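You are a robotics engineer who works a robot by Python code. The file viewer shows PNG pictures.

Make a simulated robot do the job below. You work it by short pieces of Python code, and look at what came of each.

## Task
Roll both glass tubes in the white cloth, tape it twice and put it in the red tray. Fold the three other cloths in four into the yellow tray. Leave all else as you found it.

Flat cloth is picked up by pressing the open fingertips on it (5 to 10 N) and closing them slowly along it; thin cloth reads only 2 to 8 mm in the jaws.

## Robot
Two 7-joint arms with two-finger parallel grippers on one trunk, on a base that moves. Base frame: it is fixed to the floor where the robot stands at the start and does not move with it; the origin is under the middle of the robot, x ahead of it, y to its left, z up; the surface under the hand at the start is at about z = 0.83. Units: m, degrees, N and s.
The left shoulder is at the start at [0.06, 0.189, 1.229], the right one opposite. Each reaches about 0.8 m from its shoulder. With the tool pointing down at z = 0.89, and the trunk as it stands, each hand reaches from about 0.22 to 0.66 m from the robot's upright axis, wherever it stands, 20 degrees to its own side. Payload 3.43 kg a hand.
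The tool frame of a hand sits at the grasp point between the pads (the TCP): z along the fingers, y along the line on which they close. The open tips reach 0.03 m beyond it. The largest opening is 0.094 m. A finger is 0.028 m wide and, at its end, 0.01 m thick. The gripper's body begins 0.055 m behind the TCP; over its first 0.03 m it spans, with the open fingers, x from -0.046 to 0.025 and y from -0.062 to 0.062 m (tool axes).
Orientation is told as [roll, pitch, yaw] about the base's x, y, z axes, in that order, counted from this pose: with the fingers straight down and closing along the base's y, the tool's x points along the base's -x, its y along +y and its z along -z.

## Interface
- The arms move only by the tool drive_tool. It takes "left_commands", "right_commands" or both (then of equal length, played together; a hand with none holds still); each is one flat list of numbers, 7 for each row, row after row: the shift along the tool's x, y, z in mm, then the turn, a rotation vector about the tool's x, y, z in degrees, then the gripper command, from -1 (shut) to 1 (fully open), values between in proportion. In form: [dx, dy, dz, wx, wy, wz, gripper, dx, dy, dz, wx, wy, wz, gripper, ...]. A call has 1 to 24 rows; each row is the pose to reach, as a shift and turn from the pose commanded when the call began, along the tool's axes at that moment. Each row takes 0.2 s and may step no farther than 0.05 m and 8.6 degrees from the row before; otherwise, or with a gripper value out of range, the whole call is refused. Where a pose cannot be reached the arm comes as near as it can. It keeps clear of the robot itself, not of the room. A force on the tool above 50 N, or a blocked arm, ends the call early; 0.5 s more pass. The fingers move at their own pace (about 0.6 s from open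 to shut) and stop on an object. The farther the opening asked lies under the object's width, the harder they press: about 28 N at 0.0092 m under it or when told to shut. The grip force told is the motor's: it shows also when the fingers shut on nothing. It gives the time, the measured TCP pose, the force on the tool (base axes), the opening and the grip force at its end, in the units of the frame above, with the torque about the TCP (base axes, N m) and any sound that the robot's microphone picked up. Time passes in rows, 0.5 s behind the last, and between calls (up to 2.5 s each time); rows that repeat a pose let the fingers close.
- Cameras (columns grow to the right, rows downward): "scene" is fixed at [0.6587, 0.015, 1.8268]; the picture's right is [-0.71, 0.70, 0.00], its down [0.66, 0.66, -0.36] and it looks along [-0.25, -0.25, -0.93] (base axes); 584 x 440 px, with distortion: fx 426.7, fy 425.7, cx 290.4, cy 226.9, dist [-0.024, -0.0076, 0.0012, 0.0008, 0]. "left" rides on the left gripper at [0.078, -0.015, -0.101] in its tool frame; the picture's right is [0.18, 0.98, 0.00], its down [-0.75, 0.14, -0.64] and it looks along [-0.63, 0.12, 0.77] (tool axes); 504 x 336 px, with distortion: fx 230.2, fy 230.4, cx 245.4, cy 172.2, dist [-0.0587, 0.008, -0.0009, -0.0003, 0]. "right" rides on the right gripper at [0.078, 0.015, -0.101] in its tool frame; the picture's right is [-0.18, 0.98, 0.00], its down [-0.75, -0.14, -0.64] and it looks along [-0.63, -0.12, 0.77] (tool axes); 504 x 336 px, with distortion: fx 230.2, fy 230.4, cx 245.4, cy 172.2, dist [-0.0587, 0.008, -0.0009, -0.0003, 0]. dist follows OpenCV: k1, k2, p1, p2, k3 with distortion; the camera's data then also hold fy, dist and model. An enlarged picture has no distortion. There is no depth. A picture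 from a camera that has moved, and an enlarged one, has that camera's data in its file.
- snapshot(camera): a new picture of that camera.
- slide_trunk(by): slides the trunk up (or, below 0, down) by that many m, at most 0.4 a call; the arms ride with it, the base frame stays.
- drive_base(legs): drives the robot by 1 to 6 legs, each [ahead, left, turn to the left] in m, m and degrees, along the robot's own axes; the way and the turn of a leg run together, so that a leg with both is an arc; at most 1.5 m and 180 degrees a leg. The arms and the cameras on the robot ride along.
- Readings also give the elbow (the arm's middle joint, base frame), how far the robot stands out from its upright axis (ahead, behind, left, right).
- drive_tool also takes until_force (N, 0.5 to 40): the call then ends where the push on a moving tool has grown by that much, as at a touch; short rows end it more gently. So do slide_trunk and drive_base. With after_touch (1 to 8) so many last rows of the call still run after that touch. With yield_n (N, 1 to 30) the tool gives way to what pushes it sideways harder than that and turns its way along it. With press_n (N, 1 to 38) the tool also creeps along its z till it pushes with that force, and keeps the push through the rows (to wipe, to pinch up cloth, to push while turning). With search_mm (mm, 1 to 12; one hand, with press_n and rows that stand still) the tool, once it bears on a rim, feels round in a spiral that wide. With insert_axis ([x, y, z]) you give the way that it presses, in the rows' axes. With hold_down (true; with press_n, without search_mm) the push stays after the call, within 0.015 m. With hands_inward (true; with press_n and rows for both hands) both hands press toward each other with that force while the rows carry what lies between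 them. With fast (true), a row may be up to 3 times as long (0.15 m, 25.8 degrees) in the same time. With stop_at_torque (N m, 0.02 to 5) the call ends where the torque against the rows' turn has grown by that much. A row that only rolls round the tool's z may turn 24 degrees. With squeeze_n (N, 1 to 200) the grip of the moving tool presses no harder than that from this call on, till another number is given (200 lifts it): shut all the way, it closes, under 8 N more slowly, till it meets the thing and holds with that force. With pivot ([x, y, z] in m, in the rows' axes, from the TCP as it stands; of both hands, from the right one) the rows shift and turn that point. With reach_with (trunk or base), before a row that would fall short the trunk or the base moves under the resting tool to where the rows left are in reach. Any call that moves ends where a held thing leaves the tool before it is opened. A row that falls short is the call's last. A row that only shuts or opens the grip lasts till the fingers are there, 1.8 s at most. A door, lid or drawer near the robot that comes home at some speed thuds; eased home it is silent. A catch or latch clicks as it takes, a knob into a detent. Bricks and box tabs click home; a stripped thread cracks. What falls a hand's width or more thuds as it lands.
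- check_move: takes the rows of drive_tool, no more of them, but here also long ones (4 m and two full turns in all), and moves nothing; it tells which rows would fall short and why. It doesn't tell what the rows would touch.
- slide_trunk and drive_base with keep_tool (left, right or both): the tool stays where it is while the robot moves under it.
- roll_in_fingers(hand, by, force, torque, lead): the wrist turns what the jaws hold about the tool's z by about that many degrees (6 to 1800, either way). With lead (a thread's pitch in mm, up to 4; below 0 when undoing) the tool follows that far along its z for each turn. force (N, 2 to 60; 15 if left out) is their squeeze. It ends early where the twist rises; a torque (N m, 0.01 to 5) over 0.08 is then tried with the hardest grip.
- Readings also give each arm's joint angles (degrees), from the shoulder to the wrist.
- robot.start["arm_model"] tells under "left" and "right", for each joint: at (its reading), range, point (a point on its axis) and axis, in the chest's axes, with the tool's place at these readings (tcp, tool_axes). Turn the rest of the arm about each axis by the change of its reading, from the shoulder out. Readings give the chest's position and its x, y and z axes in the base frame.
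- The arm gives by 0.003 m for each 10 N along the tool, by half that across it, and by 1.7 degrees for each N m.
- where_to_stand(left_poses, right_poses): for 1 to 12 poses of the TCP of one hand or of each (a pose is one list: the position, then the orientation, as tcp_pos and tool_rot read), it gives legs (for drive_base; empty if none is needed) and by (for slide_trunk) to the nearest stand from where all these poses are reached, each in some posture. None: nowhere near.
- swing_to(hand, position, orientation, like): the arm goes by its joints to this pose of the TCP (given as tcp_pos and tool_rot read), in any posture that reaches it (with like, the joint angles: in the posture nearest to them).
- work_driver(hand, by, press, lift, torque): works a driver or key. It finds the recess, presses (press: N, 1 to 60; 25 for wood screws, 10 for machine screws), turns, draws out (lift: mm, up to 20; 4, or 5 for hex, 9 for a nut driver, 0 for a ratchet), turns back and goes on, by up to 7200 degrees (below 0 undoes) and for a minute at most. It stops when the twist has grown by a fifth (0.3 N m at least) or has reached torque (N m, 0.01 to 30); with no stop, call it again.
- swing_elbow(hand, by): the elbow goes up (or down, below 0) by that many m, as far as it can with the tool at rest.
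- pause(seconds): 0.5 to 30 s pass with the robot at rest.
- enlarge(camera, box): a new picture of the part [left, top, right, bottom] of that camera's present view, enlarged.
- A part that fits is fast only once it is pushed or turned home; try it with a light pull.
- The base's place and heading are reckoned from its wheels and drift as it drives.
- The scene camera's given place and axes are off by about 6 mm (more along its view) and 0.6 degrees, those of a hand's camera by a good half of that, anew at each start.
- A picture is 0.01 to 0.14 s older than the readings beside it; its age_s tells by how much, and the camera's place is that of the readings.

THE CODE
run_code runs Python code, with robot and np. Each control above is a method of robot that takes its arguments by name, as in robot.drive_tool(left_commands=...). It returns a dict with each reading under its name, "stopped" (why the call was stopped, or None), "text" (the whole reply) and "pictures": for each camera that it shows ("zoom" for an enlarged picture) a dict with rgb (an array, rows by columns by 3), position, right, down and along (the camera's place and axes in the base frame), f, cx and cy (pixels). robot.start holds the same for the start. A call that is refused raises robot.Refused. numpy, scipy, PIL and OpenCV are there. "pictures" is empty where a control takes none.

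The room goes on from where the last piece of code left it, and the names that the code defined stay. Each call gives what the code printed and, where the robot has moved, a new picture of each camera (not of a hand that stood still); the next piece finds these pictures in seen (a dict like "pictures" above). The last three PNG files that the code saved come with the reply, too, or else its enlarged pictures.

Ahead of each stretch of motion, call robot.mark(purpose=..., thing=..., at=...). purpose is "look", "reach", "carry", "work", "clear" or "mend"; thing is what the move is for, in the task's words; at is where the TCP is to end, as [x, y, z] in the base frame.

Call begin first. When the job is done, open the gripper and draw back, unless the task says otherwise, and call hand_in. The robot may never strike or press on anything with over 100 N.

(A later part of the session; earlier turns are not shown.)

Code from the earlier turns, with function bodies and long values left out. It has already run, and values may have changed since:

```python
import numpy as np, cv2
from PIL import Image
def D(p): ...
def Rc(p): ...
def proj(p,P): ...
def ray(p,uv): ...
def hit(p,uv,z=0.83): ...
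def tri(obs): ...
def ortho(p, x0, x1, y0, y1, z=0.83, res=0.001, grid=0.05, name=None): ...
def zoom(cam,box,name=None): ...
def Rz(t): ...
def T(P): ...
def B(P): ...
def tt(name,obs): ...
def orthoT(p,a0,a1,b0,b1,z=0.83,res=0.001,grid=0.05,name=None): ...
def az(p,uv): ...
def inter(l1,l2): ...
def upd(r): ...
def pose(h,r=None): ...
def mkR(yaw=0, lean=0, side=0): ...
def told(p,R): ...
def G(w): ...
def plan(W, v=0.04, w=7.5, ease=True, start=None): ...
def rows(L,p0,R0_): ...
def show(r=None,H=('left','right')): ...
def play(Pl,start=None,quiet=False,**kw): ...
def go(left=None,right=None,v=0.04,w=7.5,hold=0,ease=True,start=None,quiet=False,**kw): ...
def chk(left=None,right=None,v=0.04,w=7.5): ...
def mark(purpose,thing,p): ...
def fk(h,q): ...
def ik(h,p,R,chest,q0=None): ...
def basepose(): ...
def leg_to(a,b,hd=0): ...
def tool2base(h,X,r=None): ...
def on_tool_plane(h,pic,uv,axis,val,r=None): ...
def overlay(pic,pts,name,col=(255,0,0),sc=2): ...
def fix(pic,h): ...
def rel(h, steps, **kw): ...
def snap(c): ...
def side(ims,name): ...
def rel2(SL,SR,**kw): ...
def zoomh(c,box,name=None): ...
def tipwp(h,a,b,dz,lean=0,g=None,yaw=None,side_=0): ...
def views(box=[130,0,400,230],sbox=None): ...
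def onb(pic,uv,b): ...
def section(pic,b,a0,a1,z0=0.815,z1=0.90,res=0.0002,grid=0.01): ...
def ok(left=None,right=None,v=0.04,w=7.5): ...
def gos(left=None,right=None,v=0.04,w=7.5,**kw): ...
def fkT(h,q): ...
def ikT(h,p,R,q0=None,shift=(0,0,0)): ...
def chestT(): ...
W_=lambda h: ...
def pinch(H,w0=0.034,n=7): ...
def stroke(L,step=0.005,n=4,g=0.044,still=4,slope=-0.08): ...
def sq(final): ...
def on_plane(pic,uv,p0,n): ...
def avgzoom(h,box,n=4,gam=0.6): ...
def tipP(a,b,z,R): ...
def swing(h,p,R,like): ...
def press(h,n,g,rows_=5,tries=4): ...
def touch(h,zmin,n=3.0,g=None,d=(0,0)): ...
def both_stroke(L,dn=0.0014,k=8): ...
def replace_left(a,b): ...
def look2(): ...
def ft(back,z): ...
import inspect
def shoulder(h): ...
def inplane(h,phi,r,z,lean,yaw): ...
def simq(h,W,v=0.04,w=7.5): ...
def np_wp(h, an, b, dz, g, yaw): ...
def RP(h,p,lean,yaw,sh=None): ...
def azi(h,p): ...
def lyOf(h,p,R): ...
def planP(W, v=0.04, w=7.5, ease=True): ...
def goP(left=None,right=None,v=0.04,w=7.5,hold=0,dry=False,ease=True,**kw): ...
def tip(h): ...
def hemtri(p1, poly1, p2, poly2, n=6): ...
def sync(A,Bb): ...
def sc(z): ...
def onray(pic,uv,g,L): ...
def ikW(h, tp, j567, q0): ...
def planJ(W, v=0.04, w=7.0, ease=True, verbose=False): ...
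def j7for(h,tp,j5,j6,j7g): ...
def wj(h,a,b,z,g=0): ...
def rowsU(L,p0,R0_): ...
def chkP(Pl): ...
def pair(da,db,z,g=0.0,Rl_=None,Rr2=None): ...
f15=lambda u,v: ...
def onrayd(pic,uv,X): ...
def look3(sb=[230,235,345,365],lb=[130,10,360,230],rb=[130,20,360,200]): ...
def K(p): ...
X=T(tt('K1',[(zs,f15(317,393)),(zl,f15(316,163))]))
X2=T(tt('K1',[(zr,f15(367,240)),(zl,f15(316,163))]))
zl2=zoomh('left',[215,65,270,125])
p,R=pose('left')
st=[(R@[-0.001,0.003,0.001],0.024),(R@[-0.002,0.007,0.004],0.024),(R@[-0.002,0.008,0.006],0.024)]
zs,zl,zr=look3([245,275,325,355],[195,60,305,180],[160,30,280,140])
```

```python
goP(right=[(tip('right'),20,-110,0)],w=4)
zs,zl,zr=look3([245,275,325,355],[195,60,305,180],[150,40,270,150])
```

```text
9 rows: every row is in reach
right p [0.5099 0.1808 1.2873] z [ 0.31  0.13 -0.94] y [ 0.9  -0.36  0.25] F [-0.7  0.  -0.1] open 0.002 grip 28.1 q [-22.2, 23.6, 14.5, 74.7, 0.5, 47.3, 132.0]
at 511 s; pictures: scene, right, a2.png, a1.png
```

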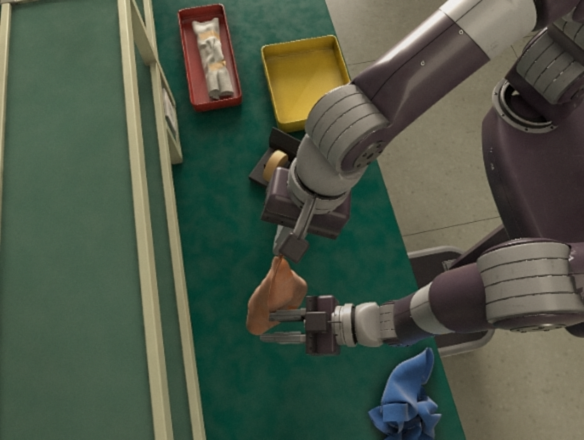

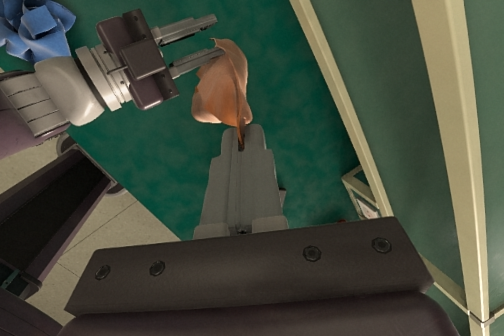

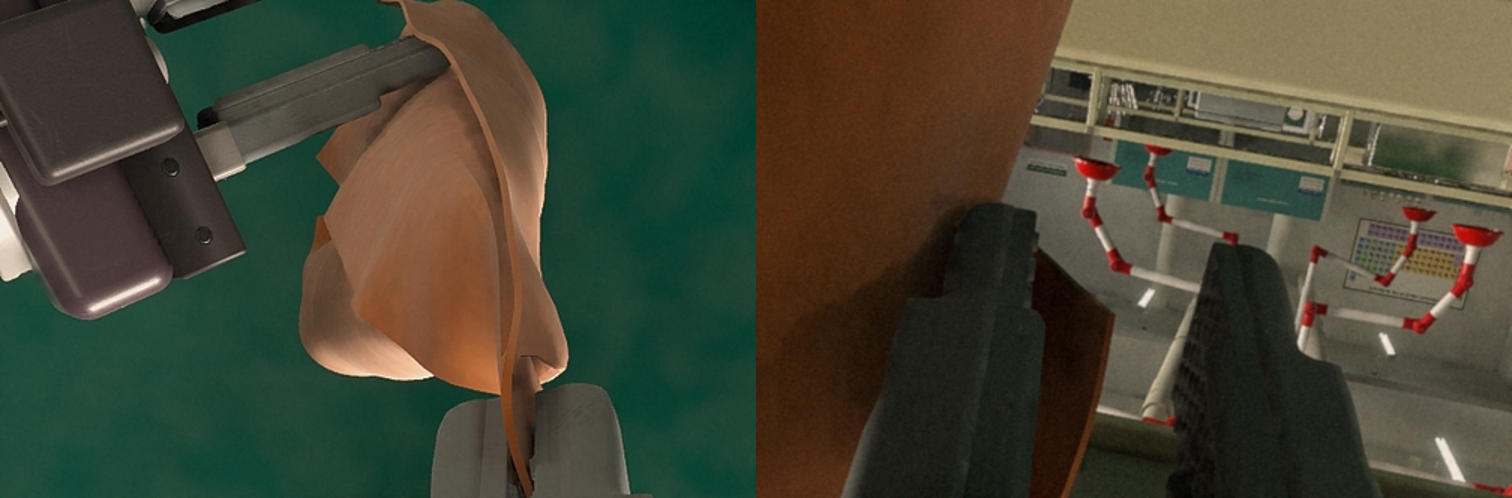

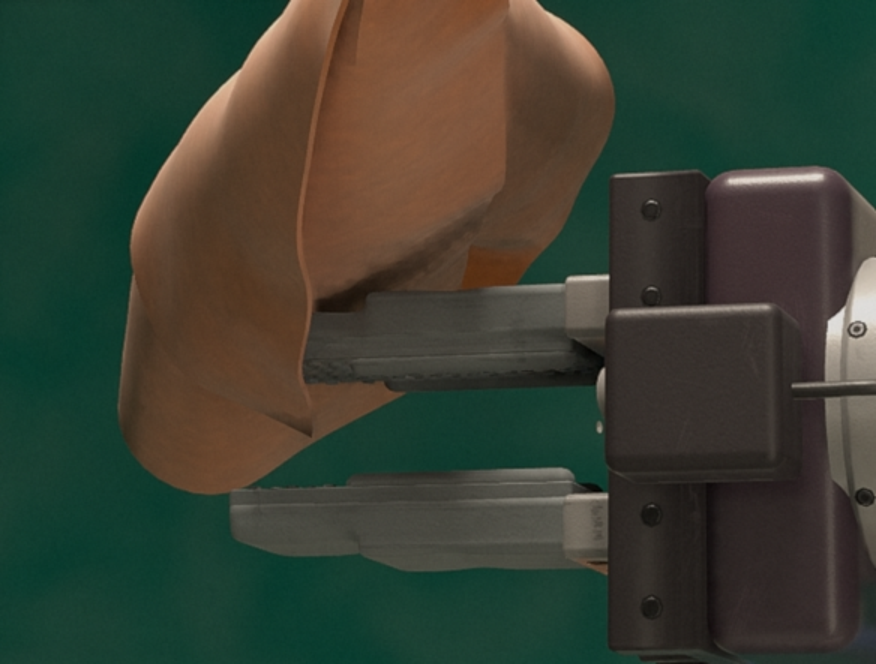

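```python
p,R=pose('left')
X=T(tt('K1',[(zs,f15(312,435)),(zl,f15(357,315))])); loc=R.T@(X+[0.006,0,0]-p); print(loc)
m=R@[float(np.clip(loc[0]-0.009,-0.005,0.005)),-0.004,0.002]
r=rel('left',[(m*0.6,0.018),(m,0.012),(m,0.004),(m,0),(m,0)],squeeze_n=200)
zs,zl,zr=look3([245,275,325,355],[195,60,305,180],[150,10,270,120])
```

```text
K1 [0.5533 0.2643 1.0575] [array([-0.2, -3.1]), array([4.4, 0.2])]
[0.0065 0.0009 0.0197]
left p [0.5444 0.2626 1.0714] z [ 0.93 -0.19 -0.31] y [0.21 0.98 0.01] F [-0.4 -0.1  0.8] open 0.002 grip 28.0 q [-10.2, 36.0, 54.8, 79.6, -1.4, -62.4, -0.6]
at 513 s; pictures: scene, left, a2.png, a1.png
```

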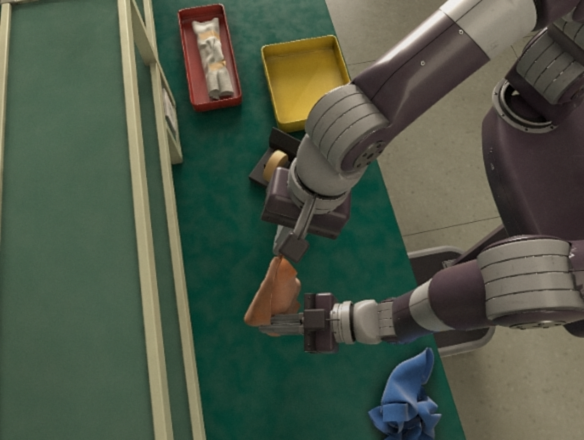

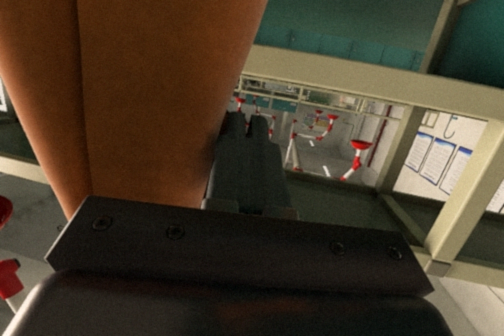

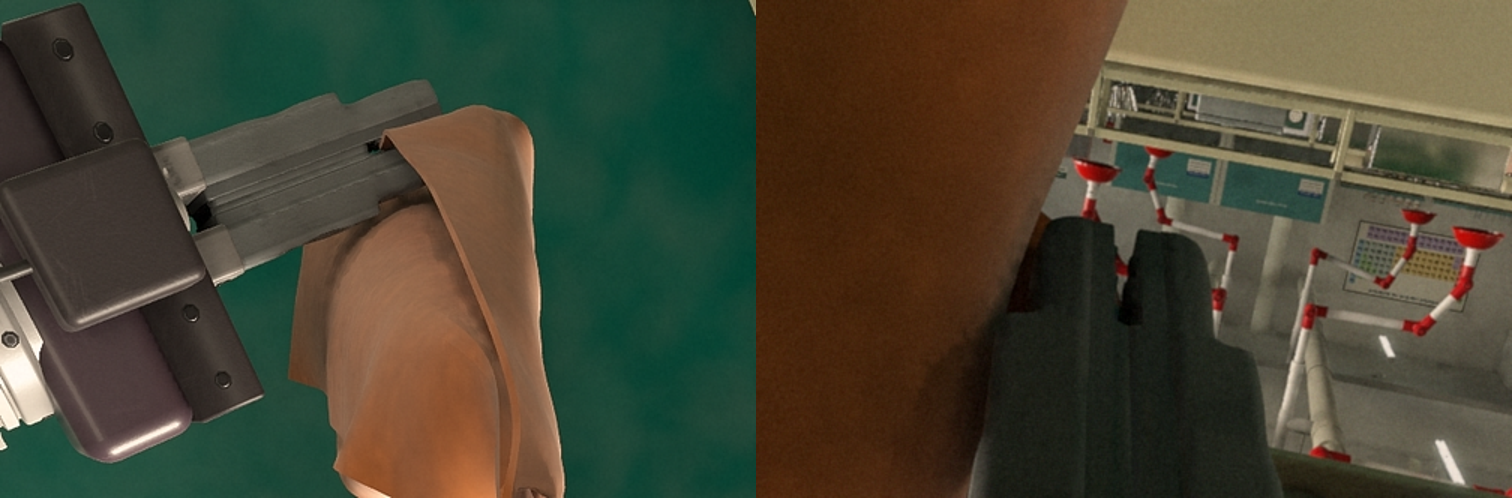

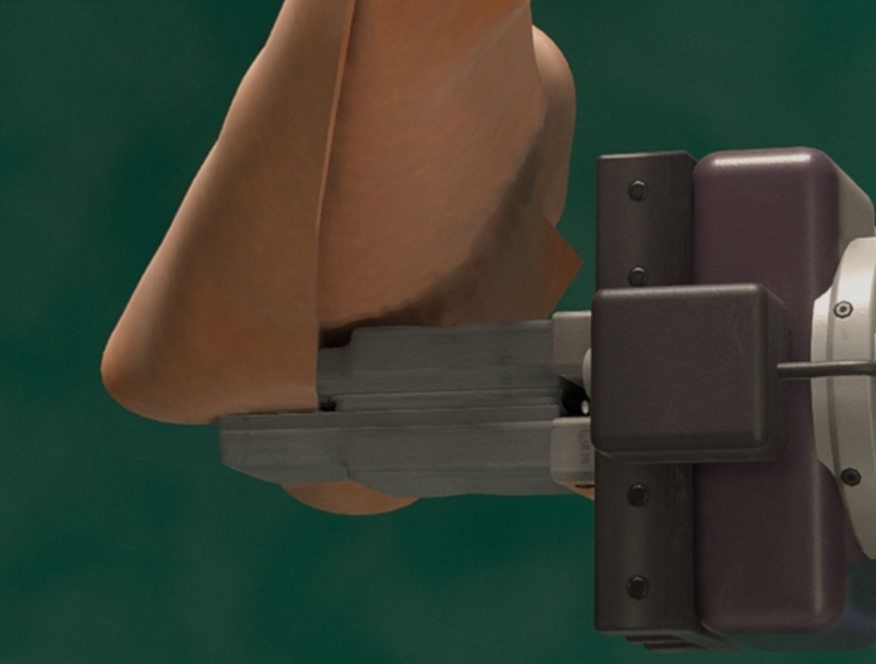

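```python
WL=[((0.535,0.285,1.10),52,-35,0),((0.46,0.30,1.16),22,-72,0),((0.33,0.302,1.173),-3,-90,0)]
WR=[((0.515,0.13,1.25),20,-102,0),((0.46,0.07,1.20),12,-93,0),((0.33,0.05,1.167),-3,-90,0)]
mark('work','spread the orange cloth by two corners',[0.33,0.30,1.203])
Pl=goP(left=WL,right=WR,v=0.03,w=6.5,dry=True)
print([round(float(np.linalg.norm(a_[0]+a_[1][:,2]*0.03-b_[0]-b_[1][:,2]*0.03)),3) for a_,b_ in zip(Pl['left'],Pl['right'])])
if chkP(Pl): play(Pl)
```

```text
19 rows: every row is in reach
[0.215, 0.214, 0.214, 0.215, 0.216, 0.217, 0.218, 0.218, 0.219, 0.222, 0.224, 0.228, 0.232, 0.236, 0.24, 0.244, 0.248, 0.251, 0.252]
19 rows: every row is in reach
left p [0.332  0.3013 1.2021] z [-0.05  0.01 -1.  ] y [ 1.    0.   -0.05] F [-0.3  0.1  0.4] open 0.002 grip 27.5 q [-11.0, 2.1, 27.2, 108.6, 0.0, 45.0, -78.7]
right p [0.3323 0.049  1.197 ] z [-0.05 -0.01 -1.  ] y [ 1.   -0.   -0.05] F [-0.1 -0.2  0.1] open 0.002 grip 27.8 q [-12.4, 3.1, 27.3, 108.4, -0.3, 44.1, 102.4]
at 518 s; pictures: scene, right, left
```

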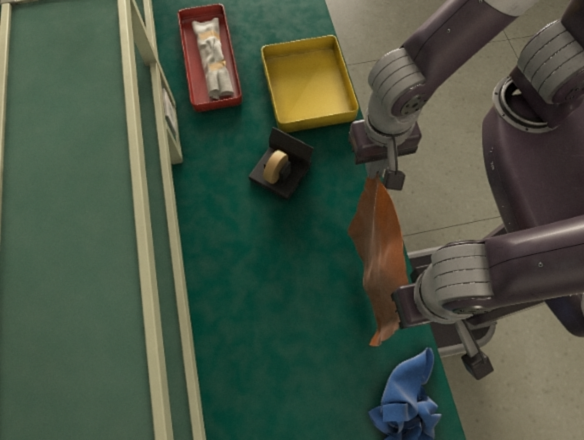

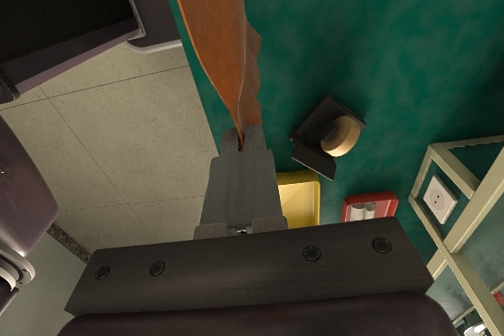

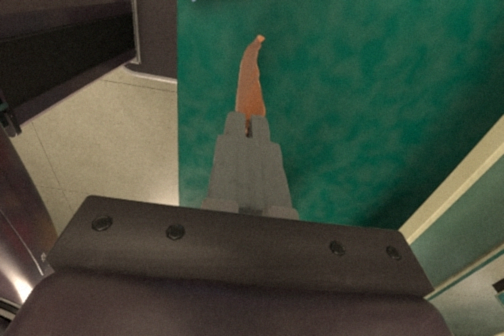

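```python
zs,zl,zr=look3([300,140,470,370],[100,0,420,230],[100,0,420,230])
```

```text
at 520 s; pictures: a2.png, a1.png
```

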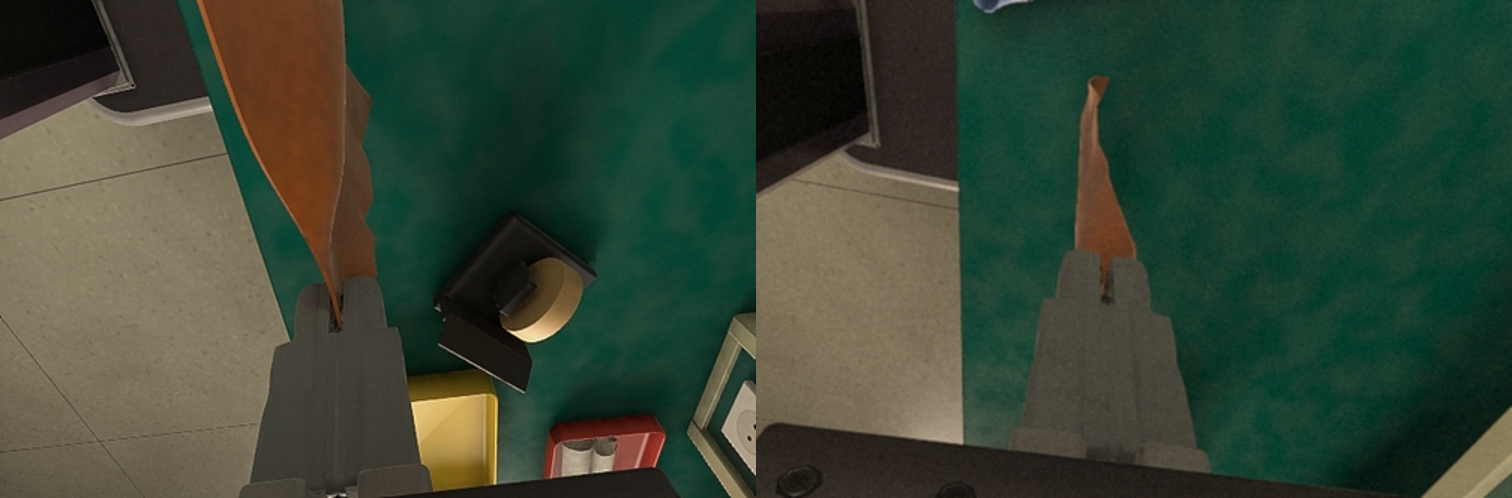

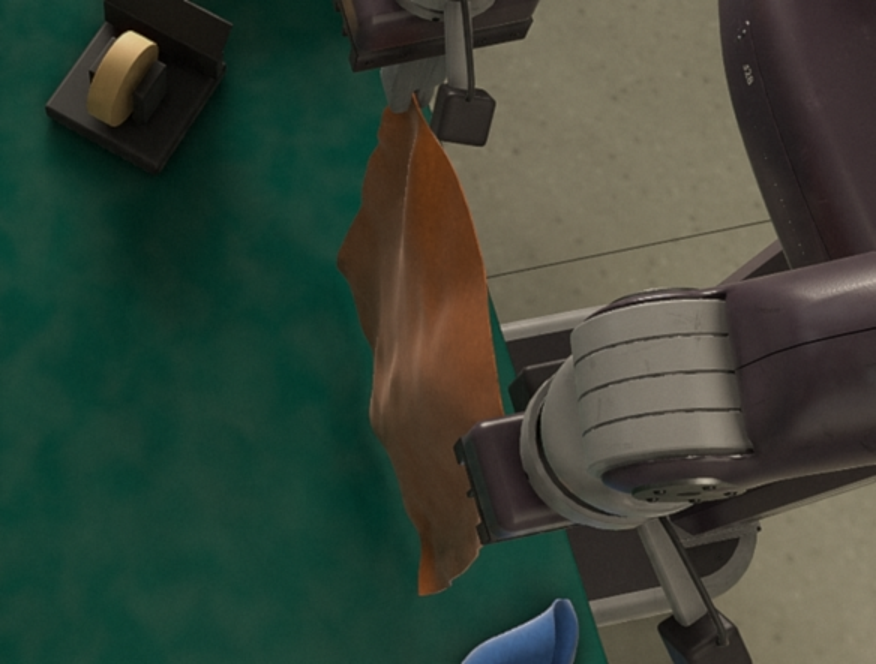

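```python
r=rel2([([0,0.003,0],0),([0,0.005,0],0)],[([0,-0.003,0],0),([0,-0.005,0],0)])
print(np.linalg.norm(tip('left')-tip('right')))
```

```text
left p [0.3312 0.3056 1.2025] z [-0.05  0.01 -1.  ] y [ 1.    0.   -0.05] F [-0.4 -1.4  0.6] open 0.002 grip 28.2 q [-10.2, 1.8, 27.3, 108.9, 0.0, 44.9, -79.5]
right p [0.3319 0.0448 1.1976] z [-0.05 -0.01 -1.  ] y [ 1.   -0.   -0.05] F [-0.3  1.2  0.3] open 0.002 grip 28.5 q [-11.6, 2.9, 27.3, 108.6, -0.2, 44.0, 101.6]
0.26152089201250156
at 522 s; pictures: scene, right, left
```

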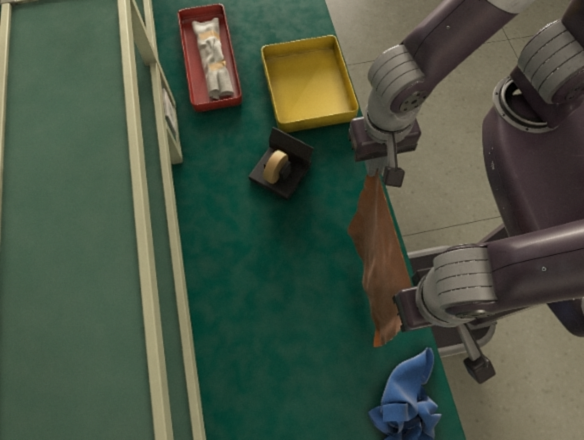

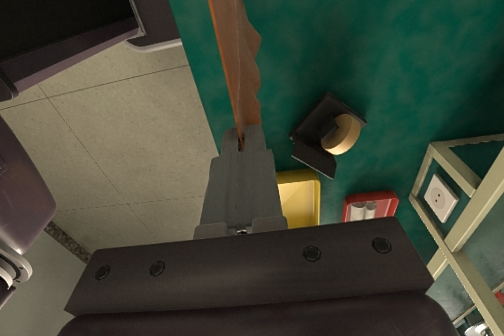

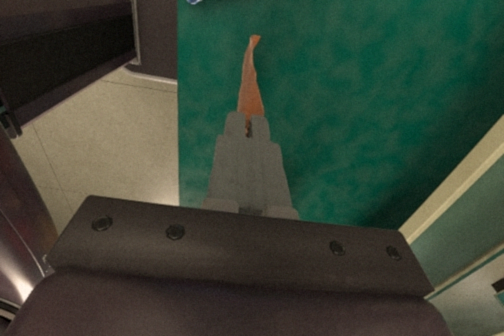

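```python
zs,zl,zr=look3([300,140,470,370],[150,0,370,170],[130,0,350,170])
```

```text
at 523 s; pictures: a2.png, a1.png
```

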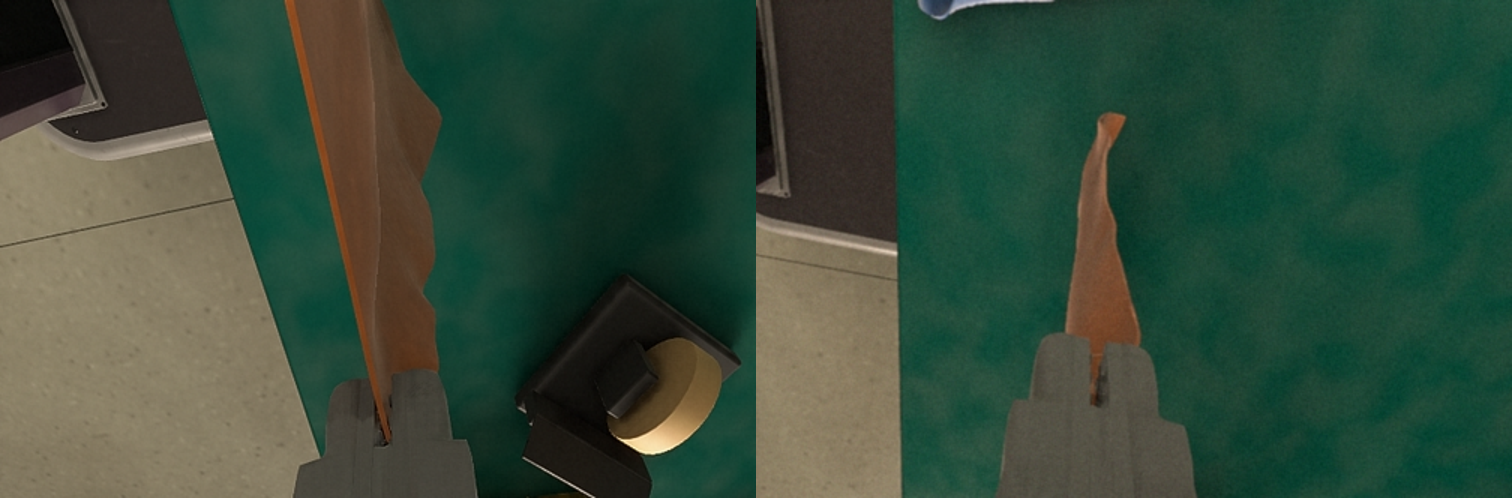

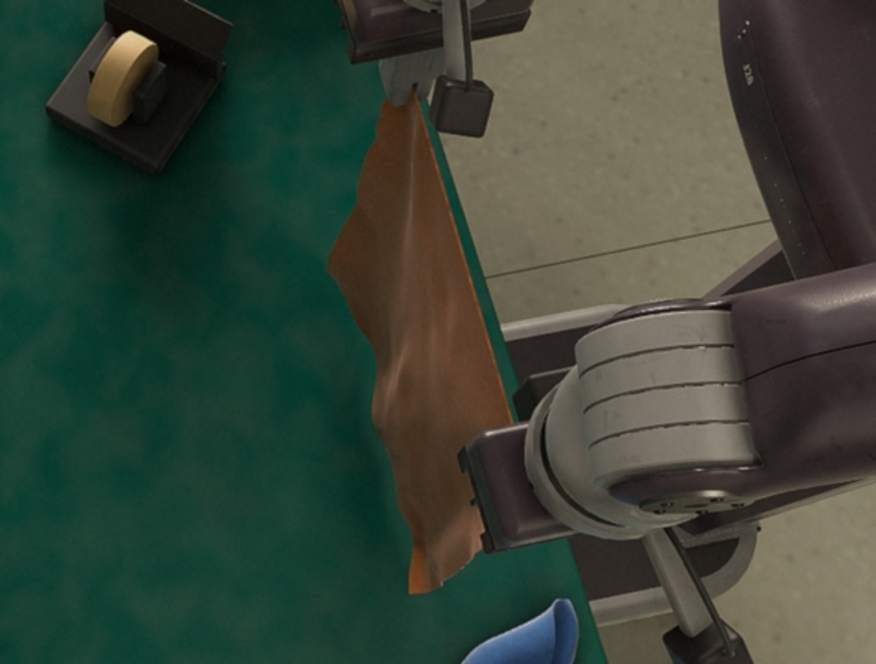

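```python
bl,br=0.305,0.045
path=[(0.46,1.175,8),(0.535,1.16,16),(0.495,1.118,10),(0.42,1.05,3),(0.34,0.985,0),(0.285,0.948,0)]
WL=[((a,bl,z+0.003),l,-90,0) for a,z,l in path]; WR=[((a,br,z-0.003),l,-90,0) for a,z,l in path]
mark('work','lay the orange cloth down',[0.285,bl,0.98])
goP(left=WL,right=WR,v=0.028,w=6)
zs=sc(zoom('scene',[225,170,425,370]))
side([Image.fromarray(zs['rgb']),orthoT(zs,0.22,0.62,-0.05,0.36,z=0.833,res=0.0006,grid=0.02)],'a1.png')
```

```text
20 rows: every row is in reach
left p [0.2849 0.306  0.9809] z [ 0.  0. -1.] y [1. 0. 0.] F [-0.2 -1.3  0.7] open 0.002 grip 28.1 q [-12.0, 22.9, 51.7, 104.5, -3.9, 0.8, -73.9]
right p [0.286  0.0442 0.9746] z [ 0.  0. -1.] y [1. 0. 0.] F [-0.2  0.8  0.1] open 0.002 grip 28.2 q [-13.3, 23.7, 52.8, 102.5, -4.6, 0.8, 107.5]
at 528 s; pictures: scene, right, left, a1.png
```

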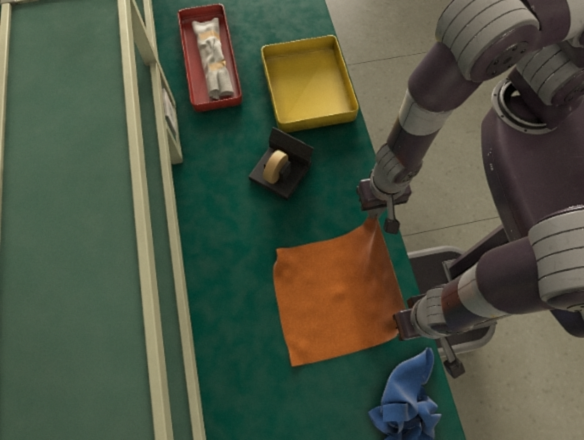

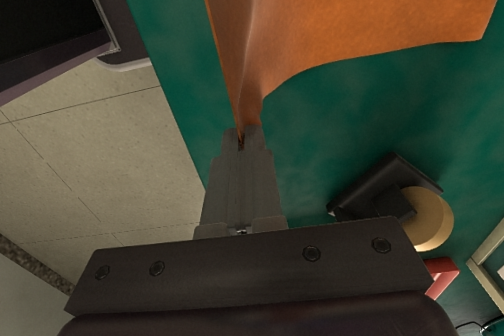

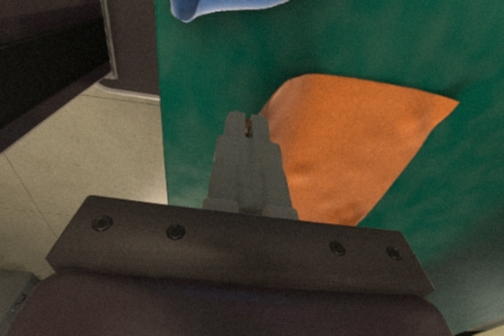

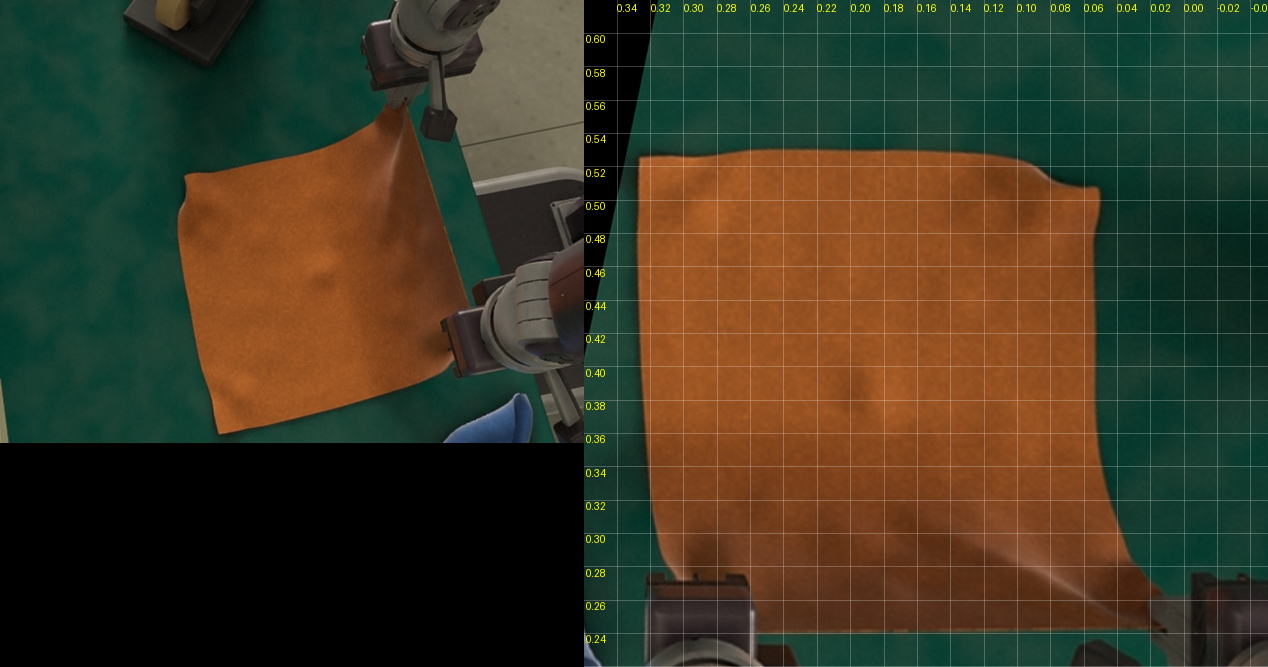

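```python
zs1=sc(zoom('scene',[258,232,318,282])); zr1=zoomh('right',[400,0,504,80])
side([Image.fromarray(zs1['rgb']).resize((730,554)),Image.fromarray(zr1['rgb']).resize((756,498))],'a1.png')
```

```text
at 528 s; pictures: a1.png
```

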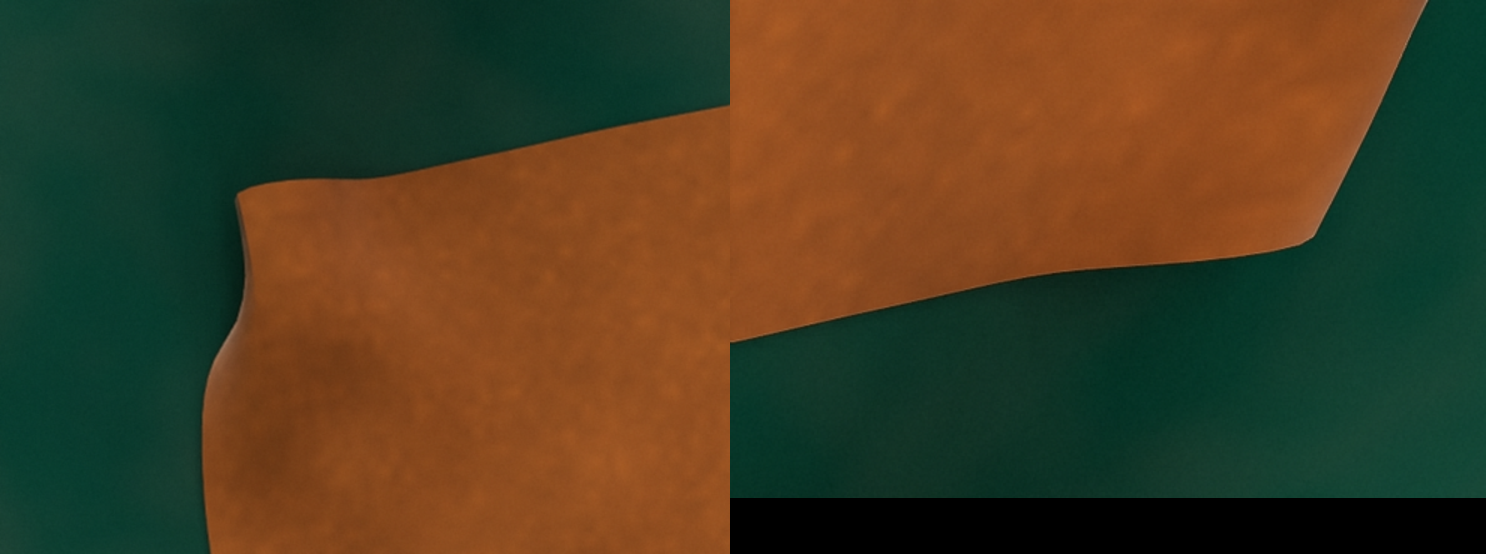

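```python
bl,br=0.320,0.060
path=[(0.365,0.945,-0.009),(0.435,0.91,-0.002),(0.475,0.866,0)]
WL=[((a,bl+d,z+0.003),0,-90,0) for a,z,d in path]; WR=[((a,br+d,z-0.003),0,-90,0) for a,z,d in path]
mark('work','fold the orange cloth in half',[0.49,bl,0.873])
goP(left=WL,right=WR,v=0.028,w=6)
def lookfold(a0,a1,bl_,br_):
    zs=sc(zoom('scene',[225,190,405,390])); Lp=snap('left'); Rp_=snap('right')
    side([Image.fromarray(zs['rgb']),orthoT(zs,0.25,0.62,-0.02,0.38,z=0.833,res=0.0006,grid=0.02)],'a1.png')
    side([orthoT(Lp,a0,a1,bl_-0.09,bl_+0.06,z=0.836,res=0.0003,grid=0.01),orthoT(Rp_,a0,a1,br_-0.06,br_+0.09,z=0.829,res=0.0003,grid=0.01)],'a2.png')
lookfold(0.42,0.57,bl,br)
```

```text
9 rows: every row is in reach
left p [0.4749 0.3188 0.8988] z [-0.  0. -1.] y [ 1. -0. -0.] F [-0.4 -0.3  0.5] open 0.002 grip 28.0 q [-5.3, 62.1, 33.1, 57.7, -0.2, 27.1, -84.3]
right p [0.4757 0.0601 0.8921] z [-0.   -0.01 -1.  ] y [ 1.  0. -0.] F [-0.3 -0.1  0. ] open 0.002 grip 28.0 q [-10.0, 67.5, 24.5, 61.7, -0.7, 26.3, 100.3]
at 531 s; pictures: scene, right, left, a1.png, a2.png
```

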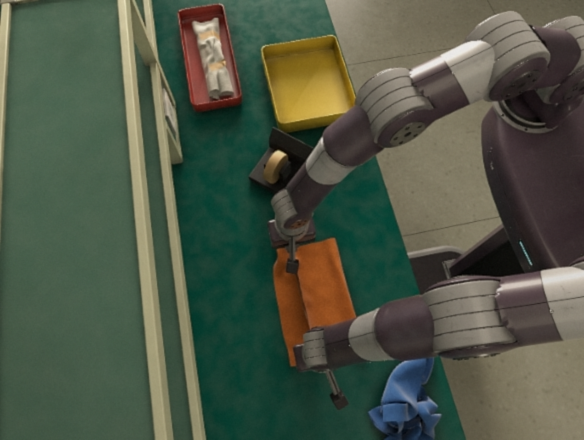

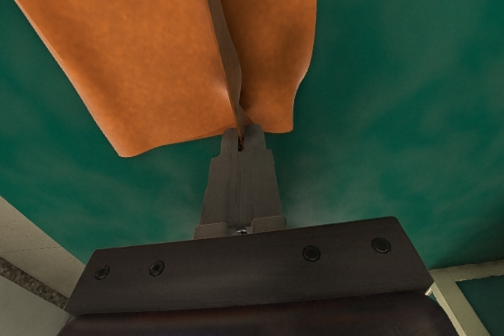

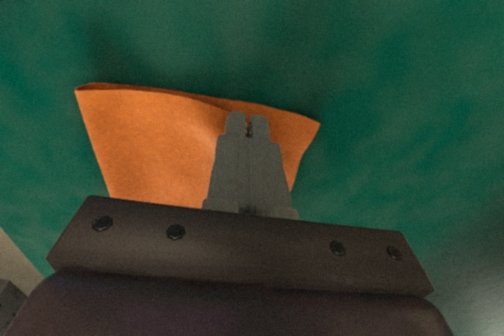

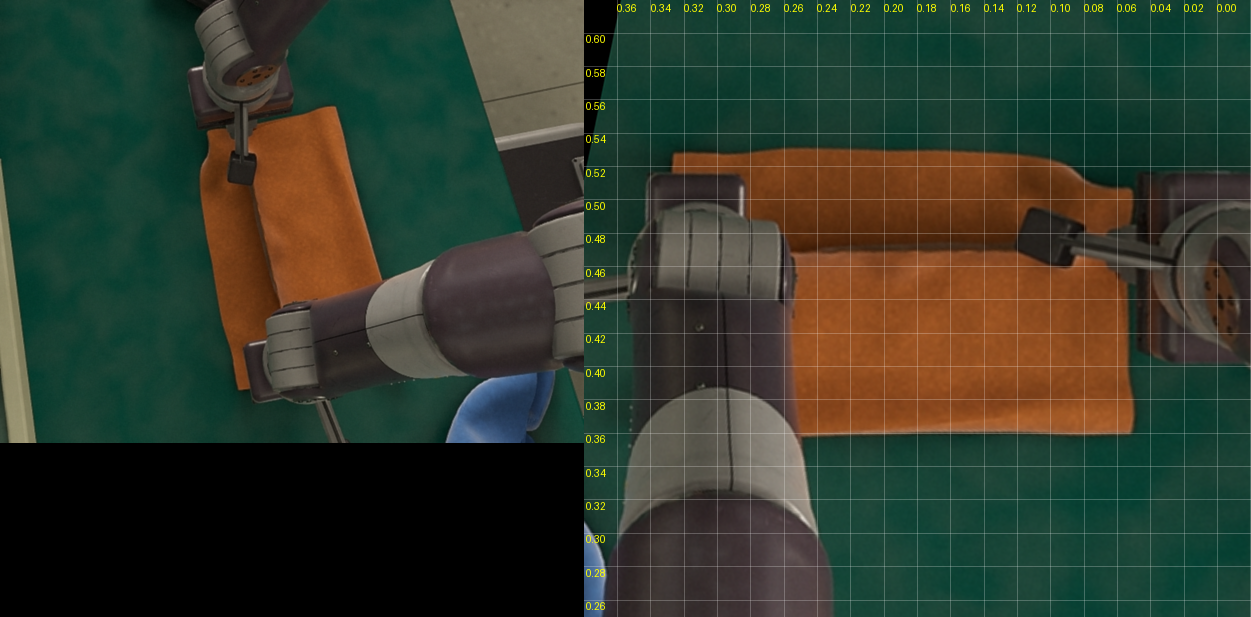

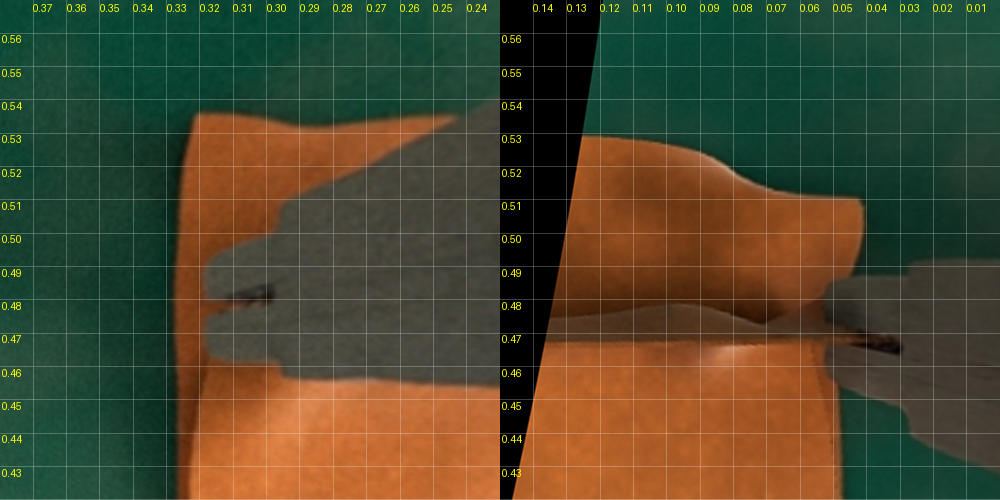

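```python
WL=[((0.488,bl+0.001,0.854),0,-90,0),((0.495,bl+0.001,0.8445),0,-90,0)]; WR=[((0.485,br-0.001,0.847),0,-90,0),((0.490,br-0.001,0.838),0,-90,0)]
goP(left=WL,right=WR,v=0.015)
def letgo(H,dirv,up=0.045,w=0.046):
    S_={}
    for h in H:
        p,R=pose(h); y=R[:,1]*np.sign(R[:,1]@np.array(dirv)); S_[h]=[(y*0.008,0.02),(y*0.017,w-0.008),(y*(w/2-0.001)+[0,0,0.002],w),(y*(w/2)+[0,0,0.016],w),(y*(w/2-0.004)+[0,0,up],w)]
    return rel2(S_.get('left'),S_.get('right'))
mark('clear','the orange cloth',pose('left')[0]+[0.02,0,0.05])
letgo(('left','right'),[1,0,0])
lookfold(0.42,0.57,bl,br)
```

```text
4 rows: every row is in reach
left p [0.4946 0.3213 0.8765] z [ 0. -0. -1.] y [ 1. -0.  0.] F [-1.  -1.   6.5] open 0.002 grip 28.2 q [-4.7, 70.6, 28.7, 50.2, 0.0, 30.3, -85.2]
right p [0.4893 0.0593 0.8688] z [-0.  0. -1.] y [ 1.   -0.01 -0.  ] F [-0.6  1.5  0.9] open 0.002 grip 27.5 q [-9.3, 75.0, 21.3, 54.7, 0.4, 28.9, 99.2]
left p [0.5126 0.3218 0.9192] z [-0. -0. -1.] y [ 1. -0.  0.] F [-0.4  0.   0.6] open 0.046 grip 0.0 q [-4.5, 66.2, 26.9, 51.5, 0.1, 35.3, -85.5]
right p [0.5082 0.059  0.9132] z [ 0.  0. -1.] y [ 1.   -0.01  0.  ] F [-0.4  0.3  0.1] open 0.0464 grip 0.1 q [-9.0, 70.1, 19.8, 56.3, 0.4, 33.7, 98.9]
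at 534 s; pictures: scene, right, left, a1.png, a2.png
```

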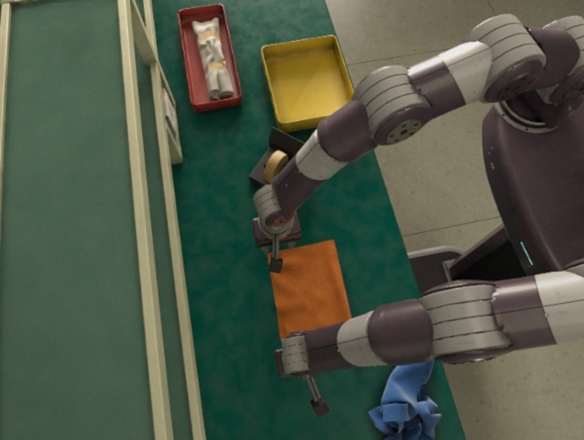

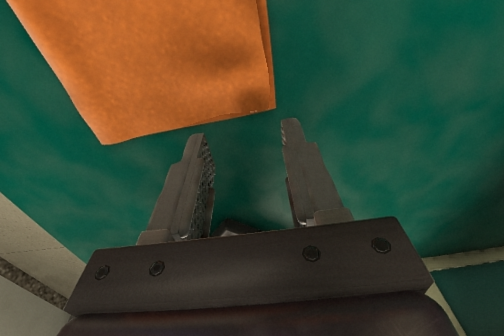

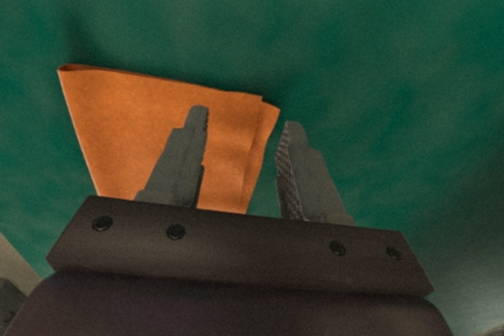

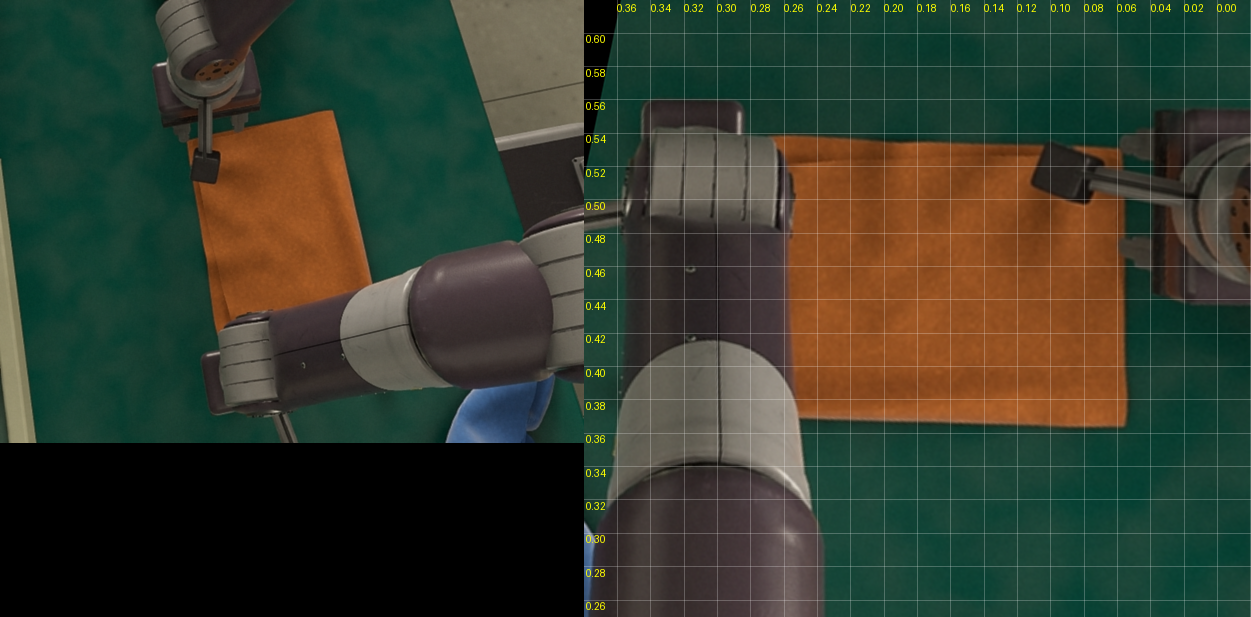

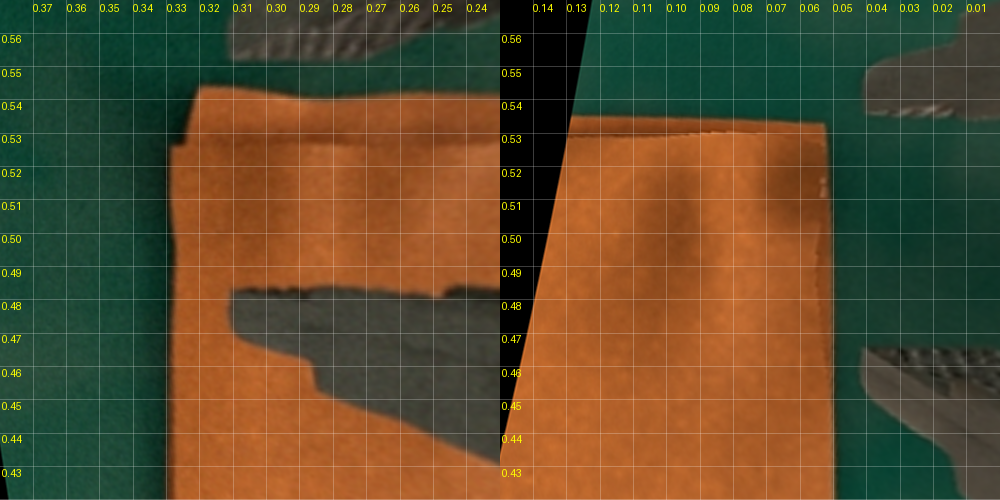

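```python
WL=[((0.53,0.27,0.93),3,-135,0.04),((0.535,0.20,0.90),2,-178,0.04)]
WR=[((0.44,0.11,0.895),0,-45,0.05),((0.395,0.185,0.85),3,-3,0.052)]
WL.append(((0.535,0.194,0.885),2,-180,0.04)); WR.append(((0.394,0.190,0.834),3,-1,0.052))
mark('reach','the midline of the orange cloth',[0.393,0.19,0.86])
goP(left=WL,right=WR,v=[0.035,0.035,0.02],w=8)
r=rel('right',[([0,0,0],0.052)]*5,press_n=7,squeeze_n=200); print(tip('right'))
Lp=snap('left'); Rp_=snap('right')
side([orthoT(Lp,0.34,0.58,0.02,0.38,z=0.838,res=0.0005,grid=0.02),orthoT(Rp_,0.34,0.58,0.02,0.38,z=0.829,res=0.0005,grid=0.02)],'a2.png')
```

```text
13 rows: every row is in reach
left p [0.5355 0.1939 0.9153] z [ 0.03 -0.01 -1.  ] y [-0.   -1.    0.01] F [-0.4  0.2  0.6] open 0.04 grip 0.0 q [-18.1, 78.5, 17.0, 39.2, -0.1, 43.2, -161.7]
right p [0.3925 0.1886 0.864 ] z [ 0.04  0.02 -1.  ] y [0.01 1.   0.02] F [-0.4 -0.4  0.3] open 0.0495 grip 0.0 q [-29.5, 65.4, 31.1, 66.7, -0.7, 14.0, 30.4]
right p [0.3933 0.1894 0.8585] z [ 0.04  0.02 -1.  ] y [0.01 1.   0.02] F [-0.5  1.   8. ] open 0.0519 grip 0.0 q [-29.6, 66.8, 30.7, 65.6, -1.7, 14.3, 31.8]
[0.3945 0.1899 0.8285]
at 539 s; pictures: scene, right, left, a2.png
```

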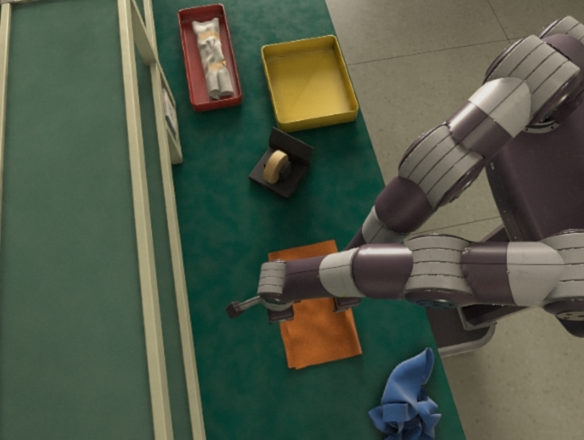

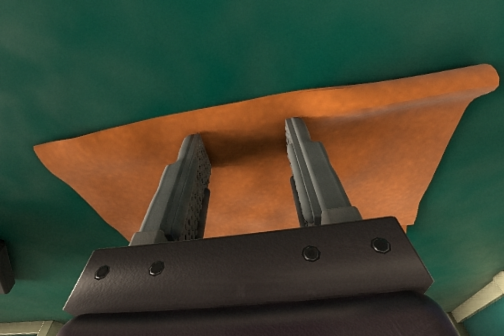

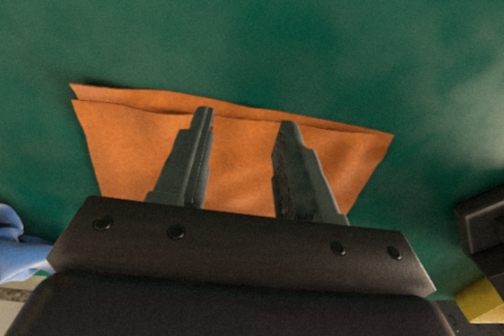

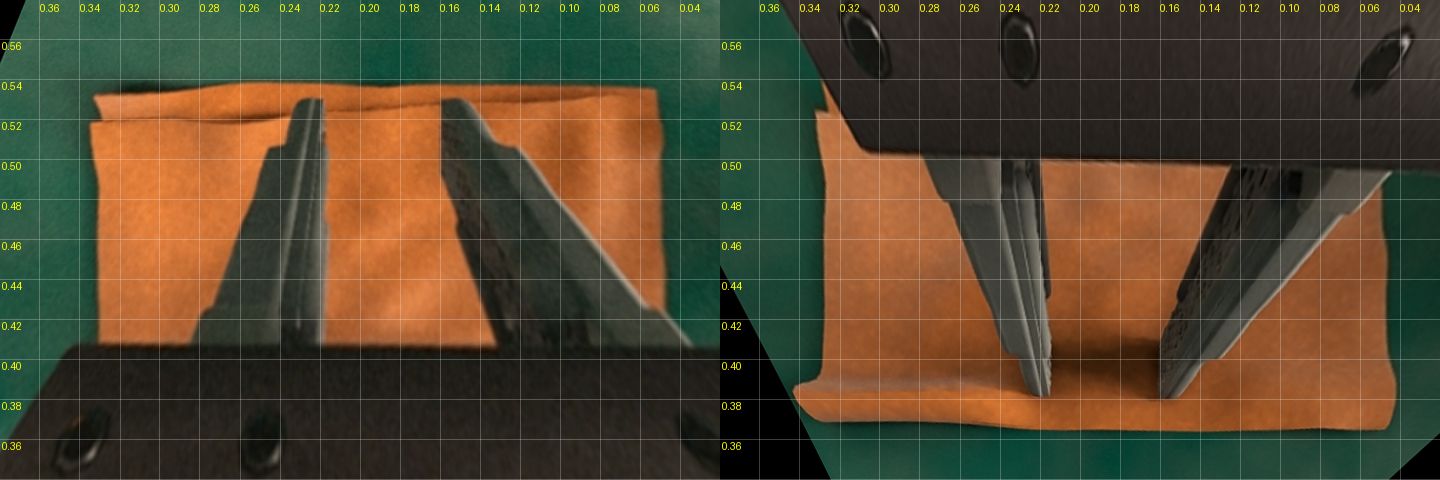

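```python
mark('work','pinch up the midline of the orange cloth',pose('right')[0])
r=rel('right',[([0,0,0],w) for w in (0.046,0.04,0.034,0.028,0.022,0.016,0.008,0,0)],press_n=7)
r=rel('right',[([0,0,0.006],0),([0,0,0.014],0)])
zl=zoomh('left',[150,50,350,170]); Lp=snap('left')
side([Image.fromarray(zl['rgb']).resize((756,498)),orthoT(Lp,0.34,0.58,0.02,0.38,z=0.838,res=0.0005,grid=0.02)],'a2.png')
```

```text
right p [0.3933 0.1888 0.8584] z [ 0.04  0.03 -1.  ] y [0.01 1.   0.03] F [-0.7  0.1  8.1] open 0.0022 grip 27.9 q [-29.3, 66.7, 30.8, 65.7, 0.7, 13.8, 29.2]
right p [0.3923 0.1886 0.8703] z [ 0.04  0.03 -1.  ] y [0.01 1.   0.03] F [-0.5 -0.3  0.3] open 0.0022 grip 27.9 q [-29.3, 64.0, 31.4, 67.9, 0.8, 13.8, 29.1]
at 543 s; pictures: scene, right, a2.png
```

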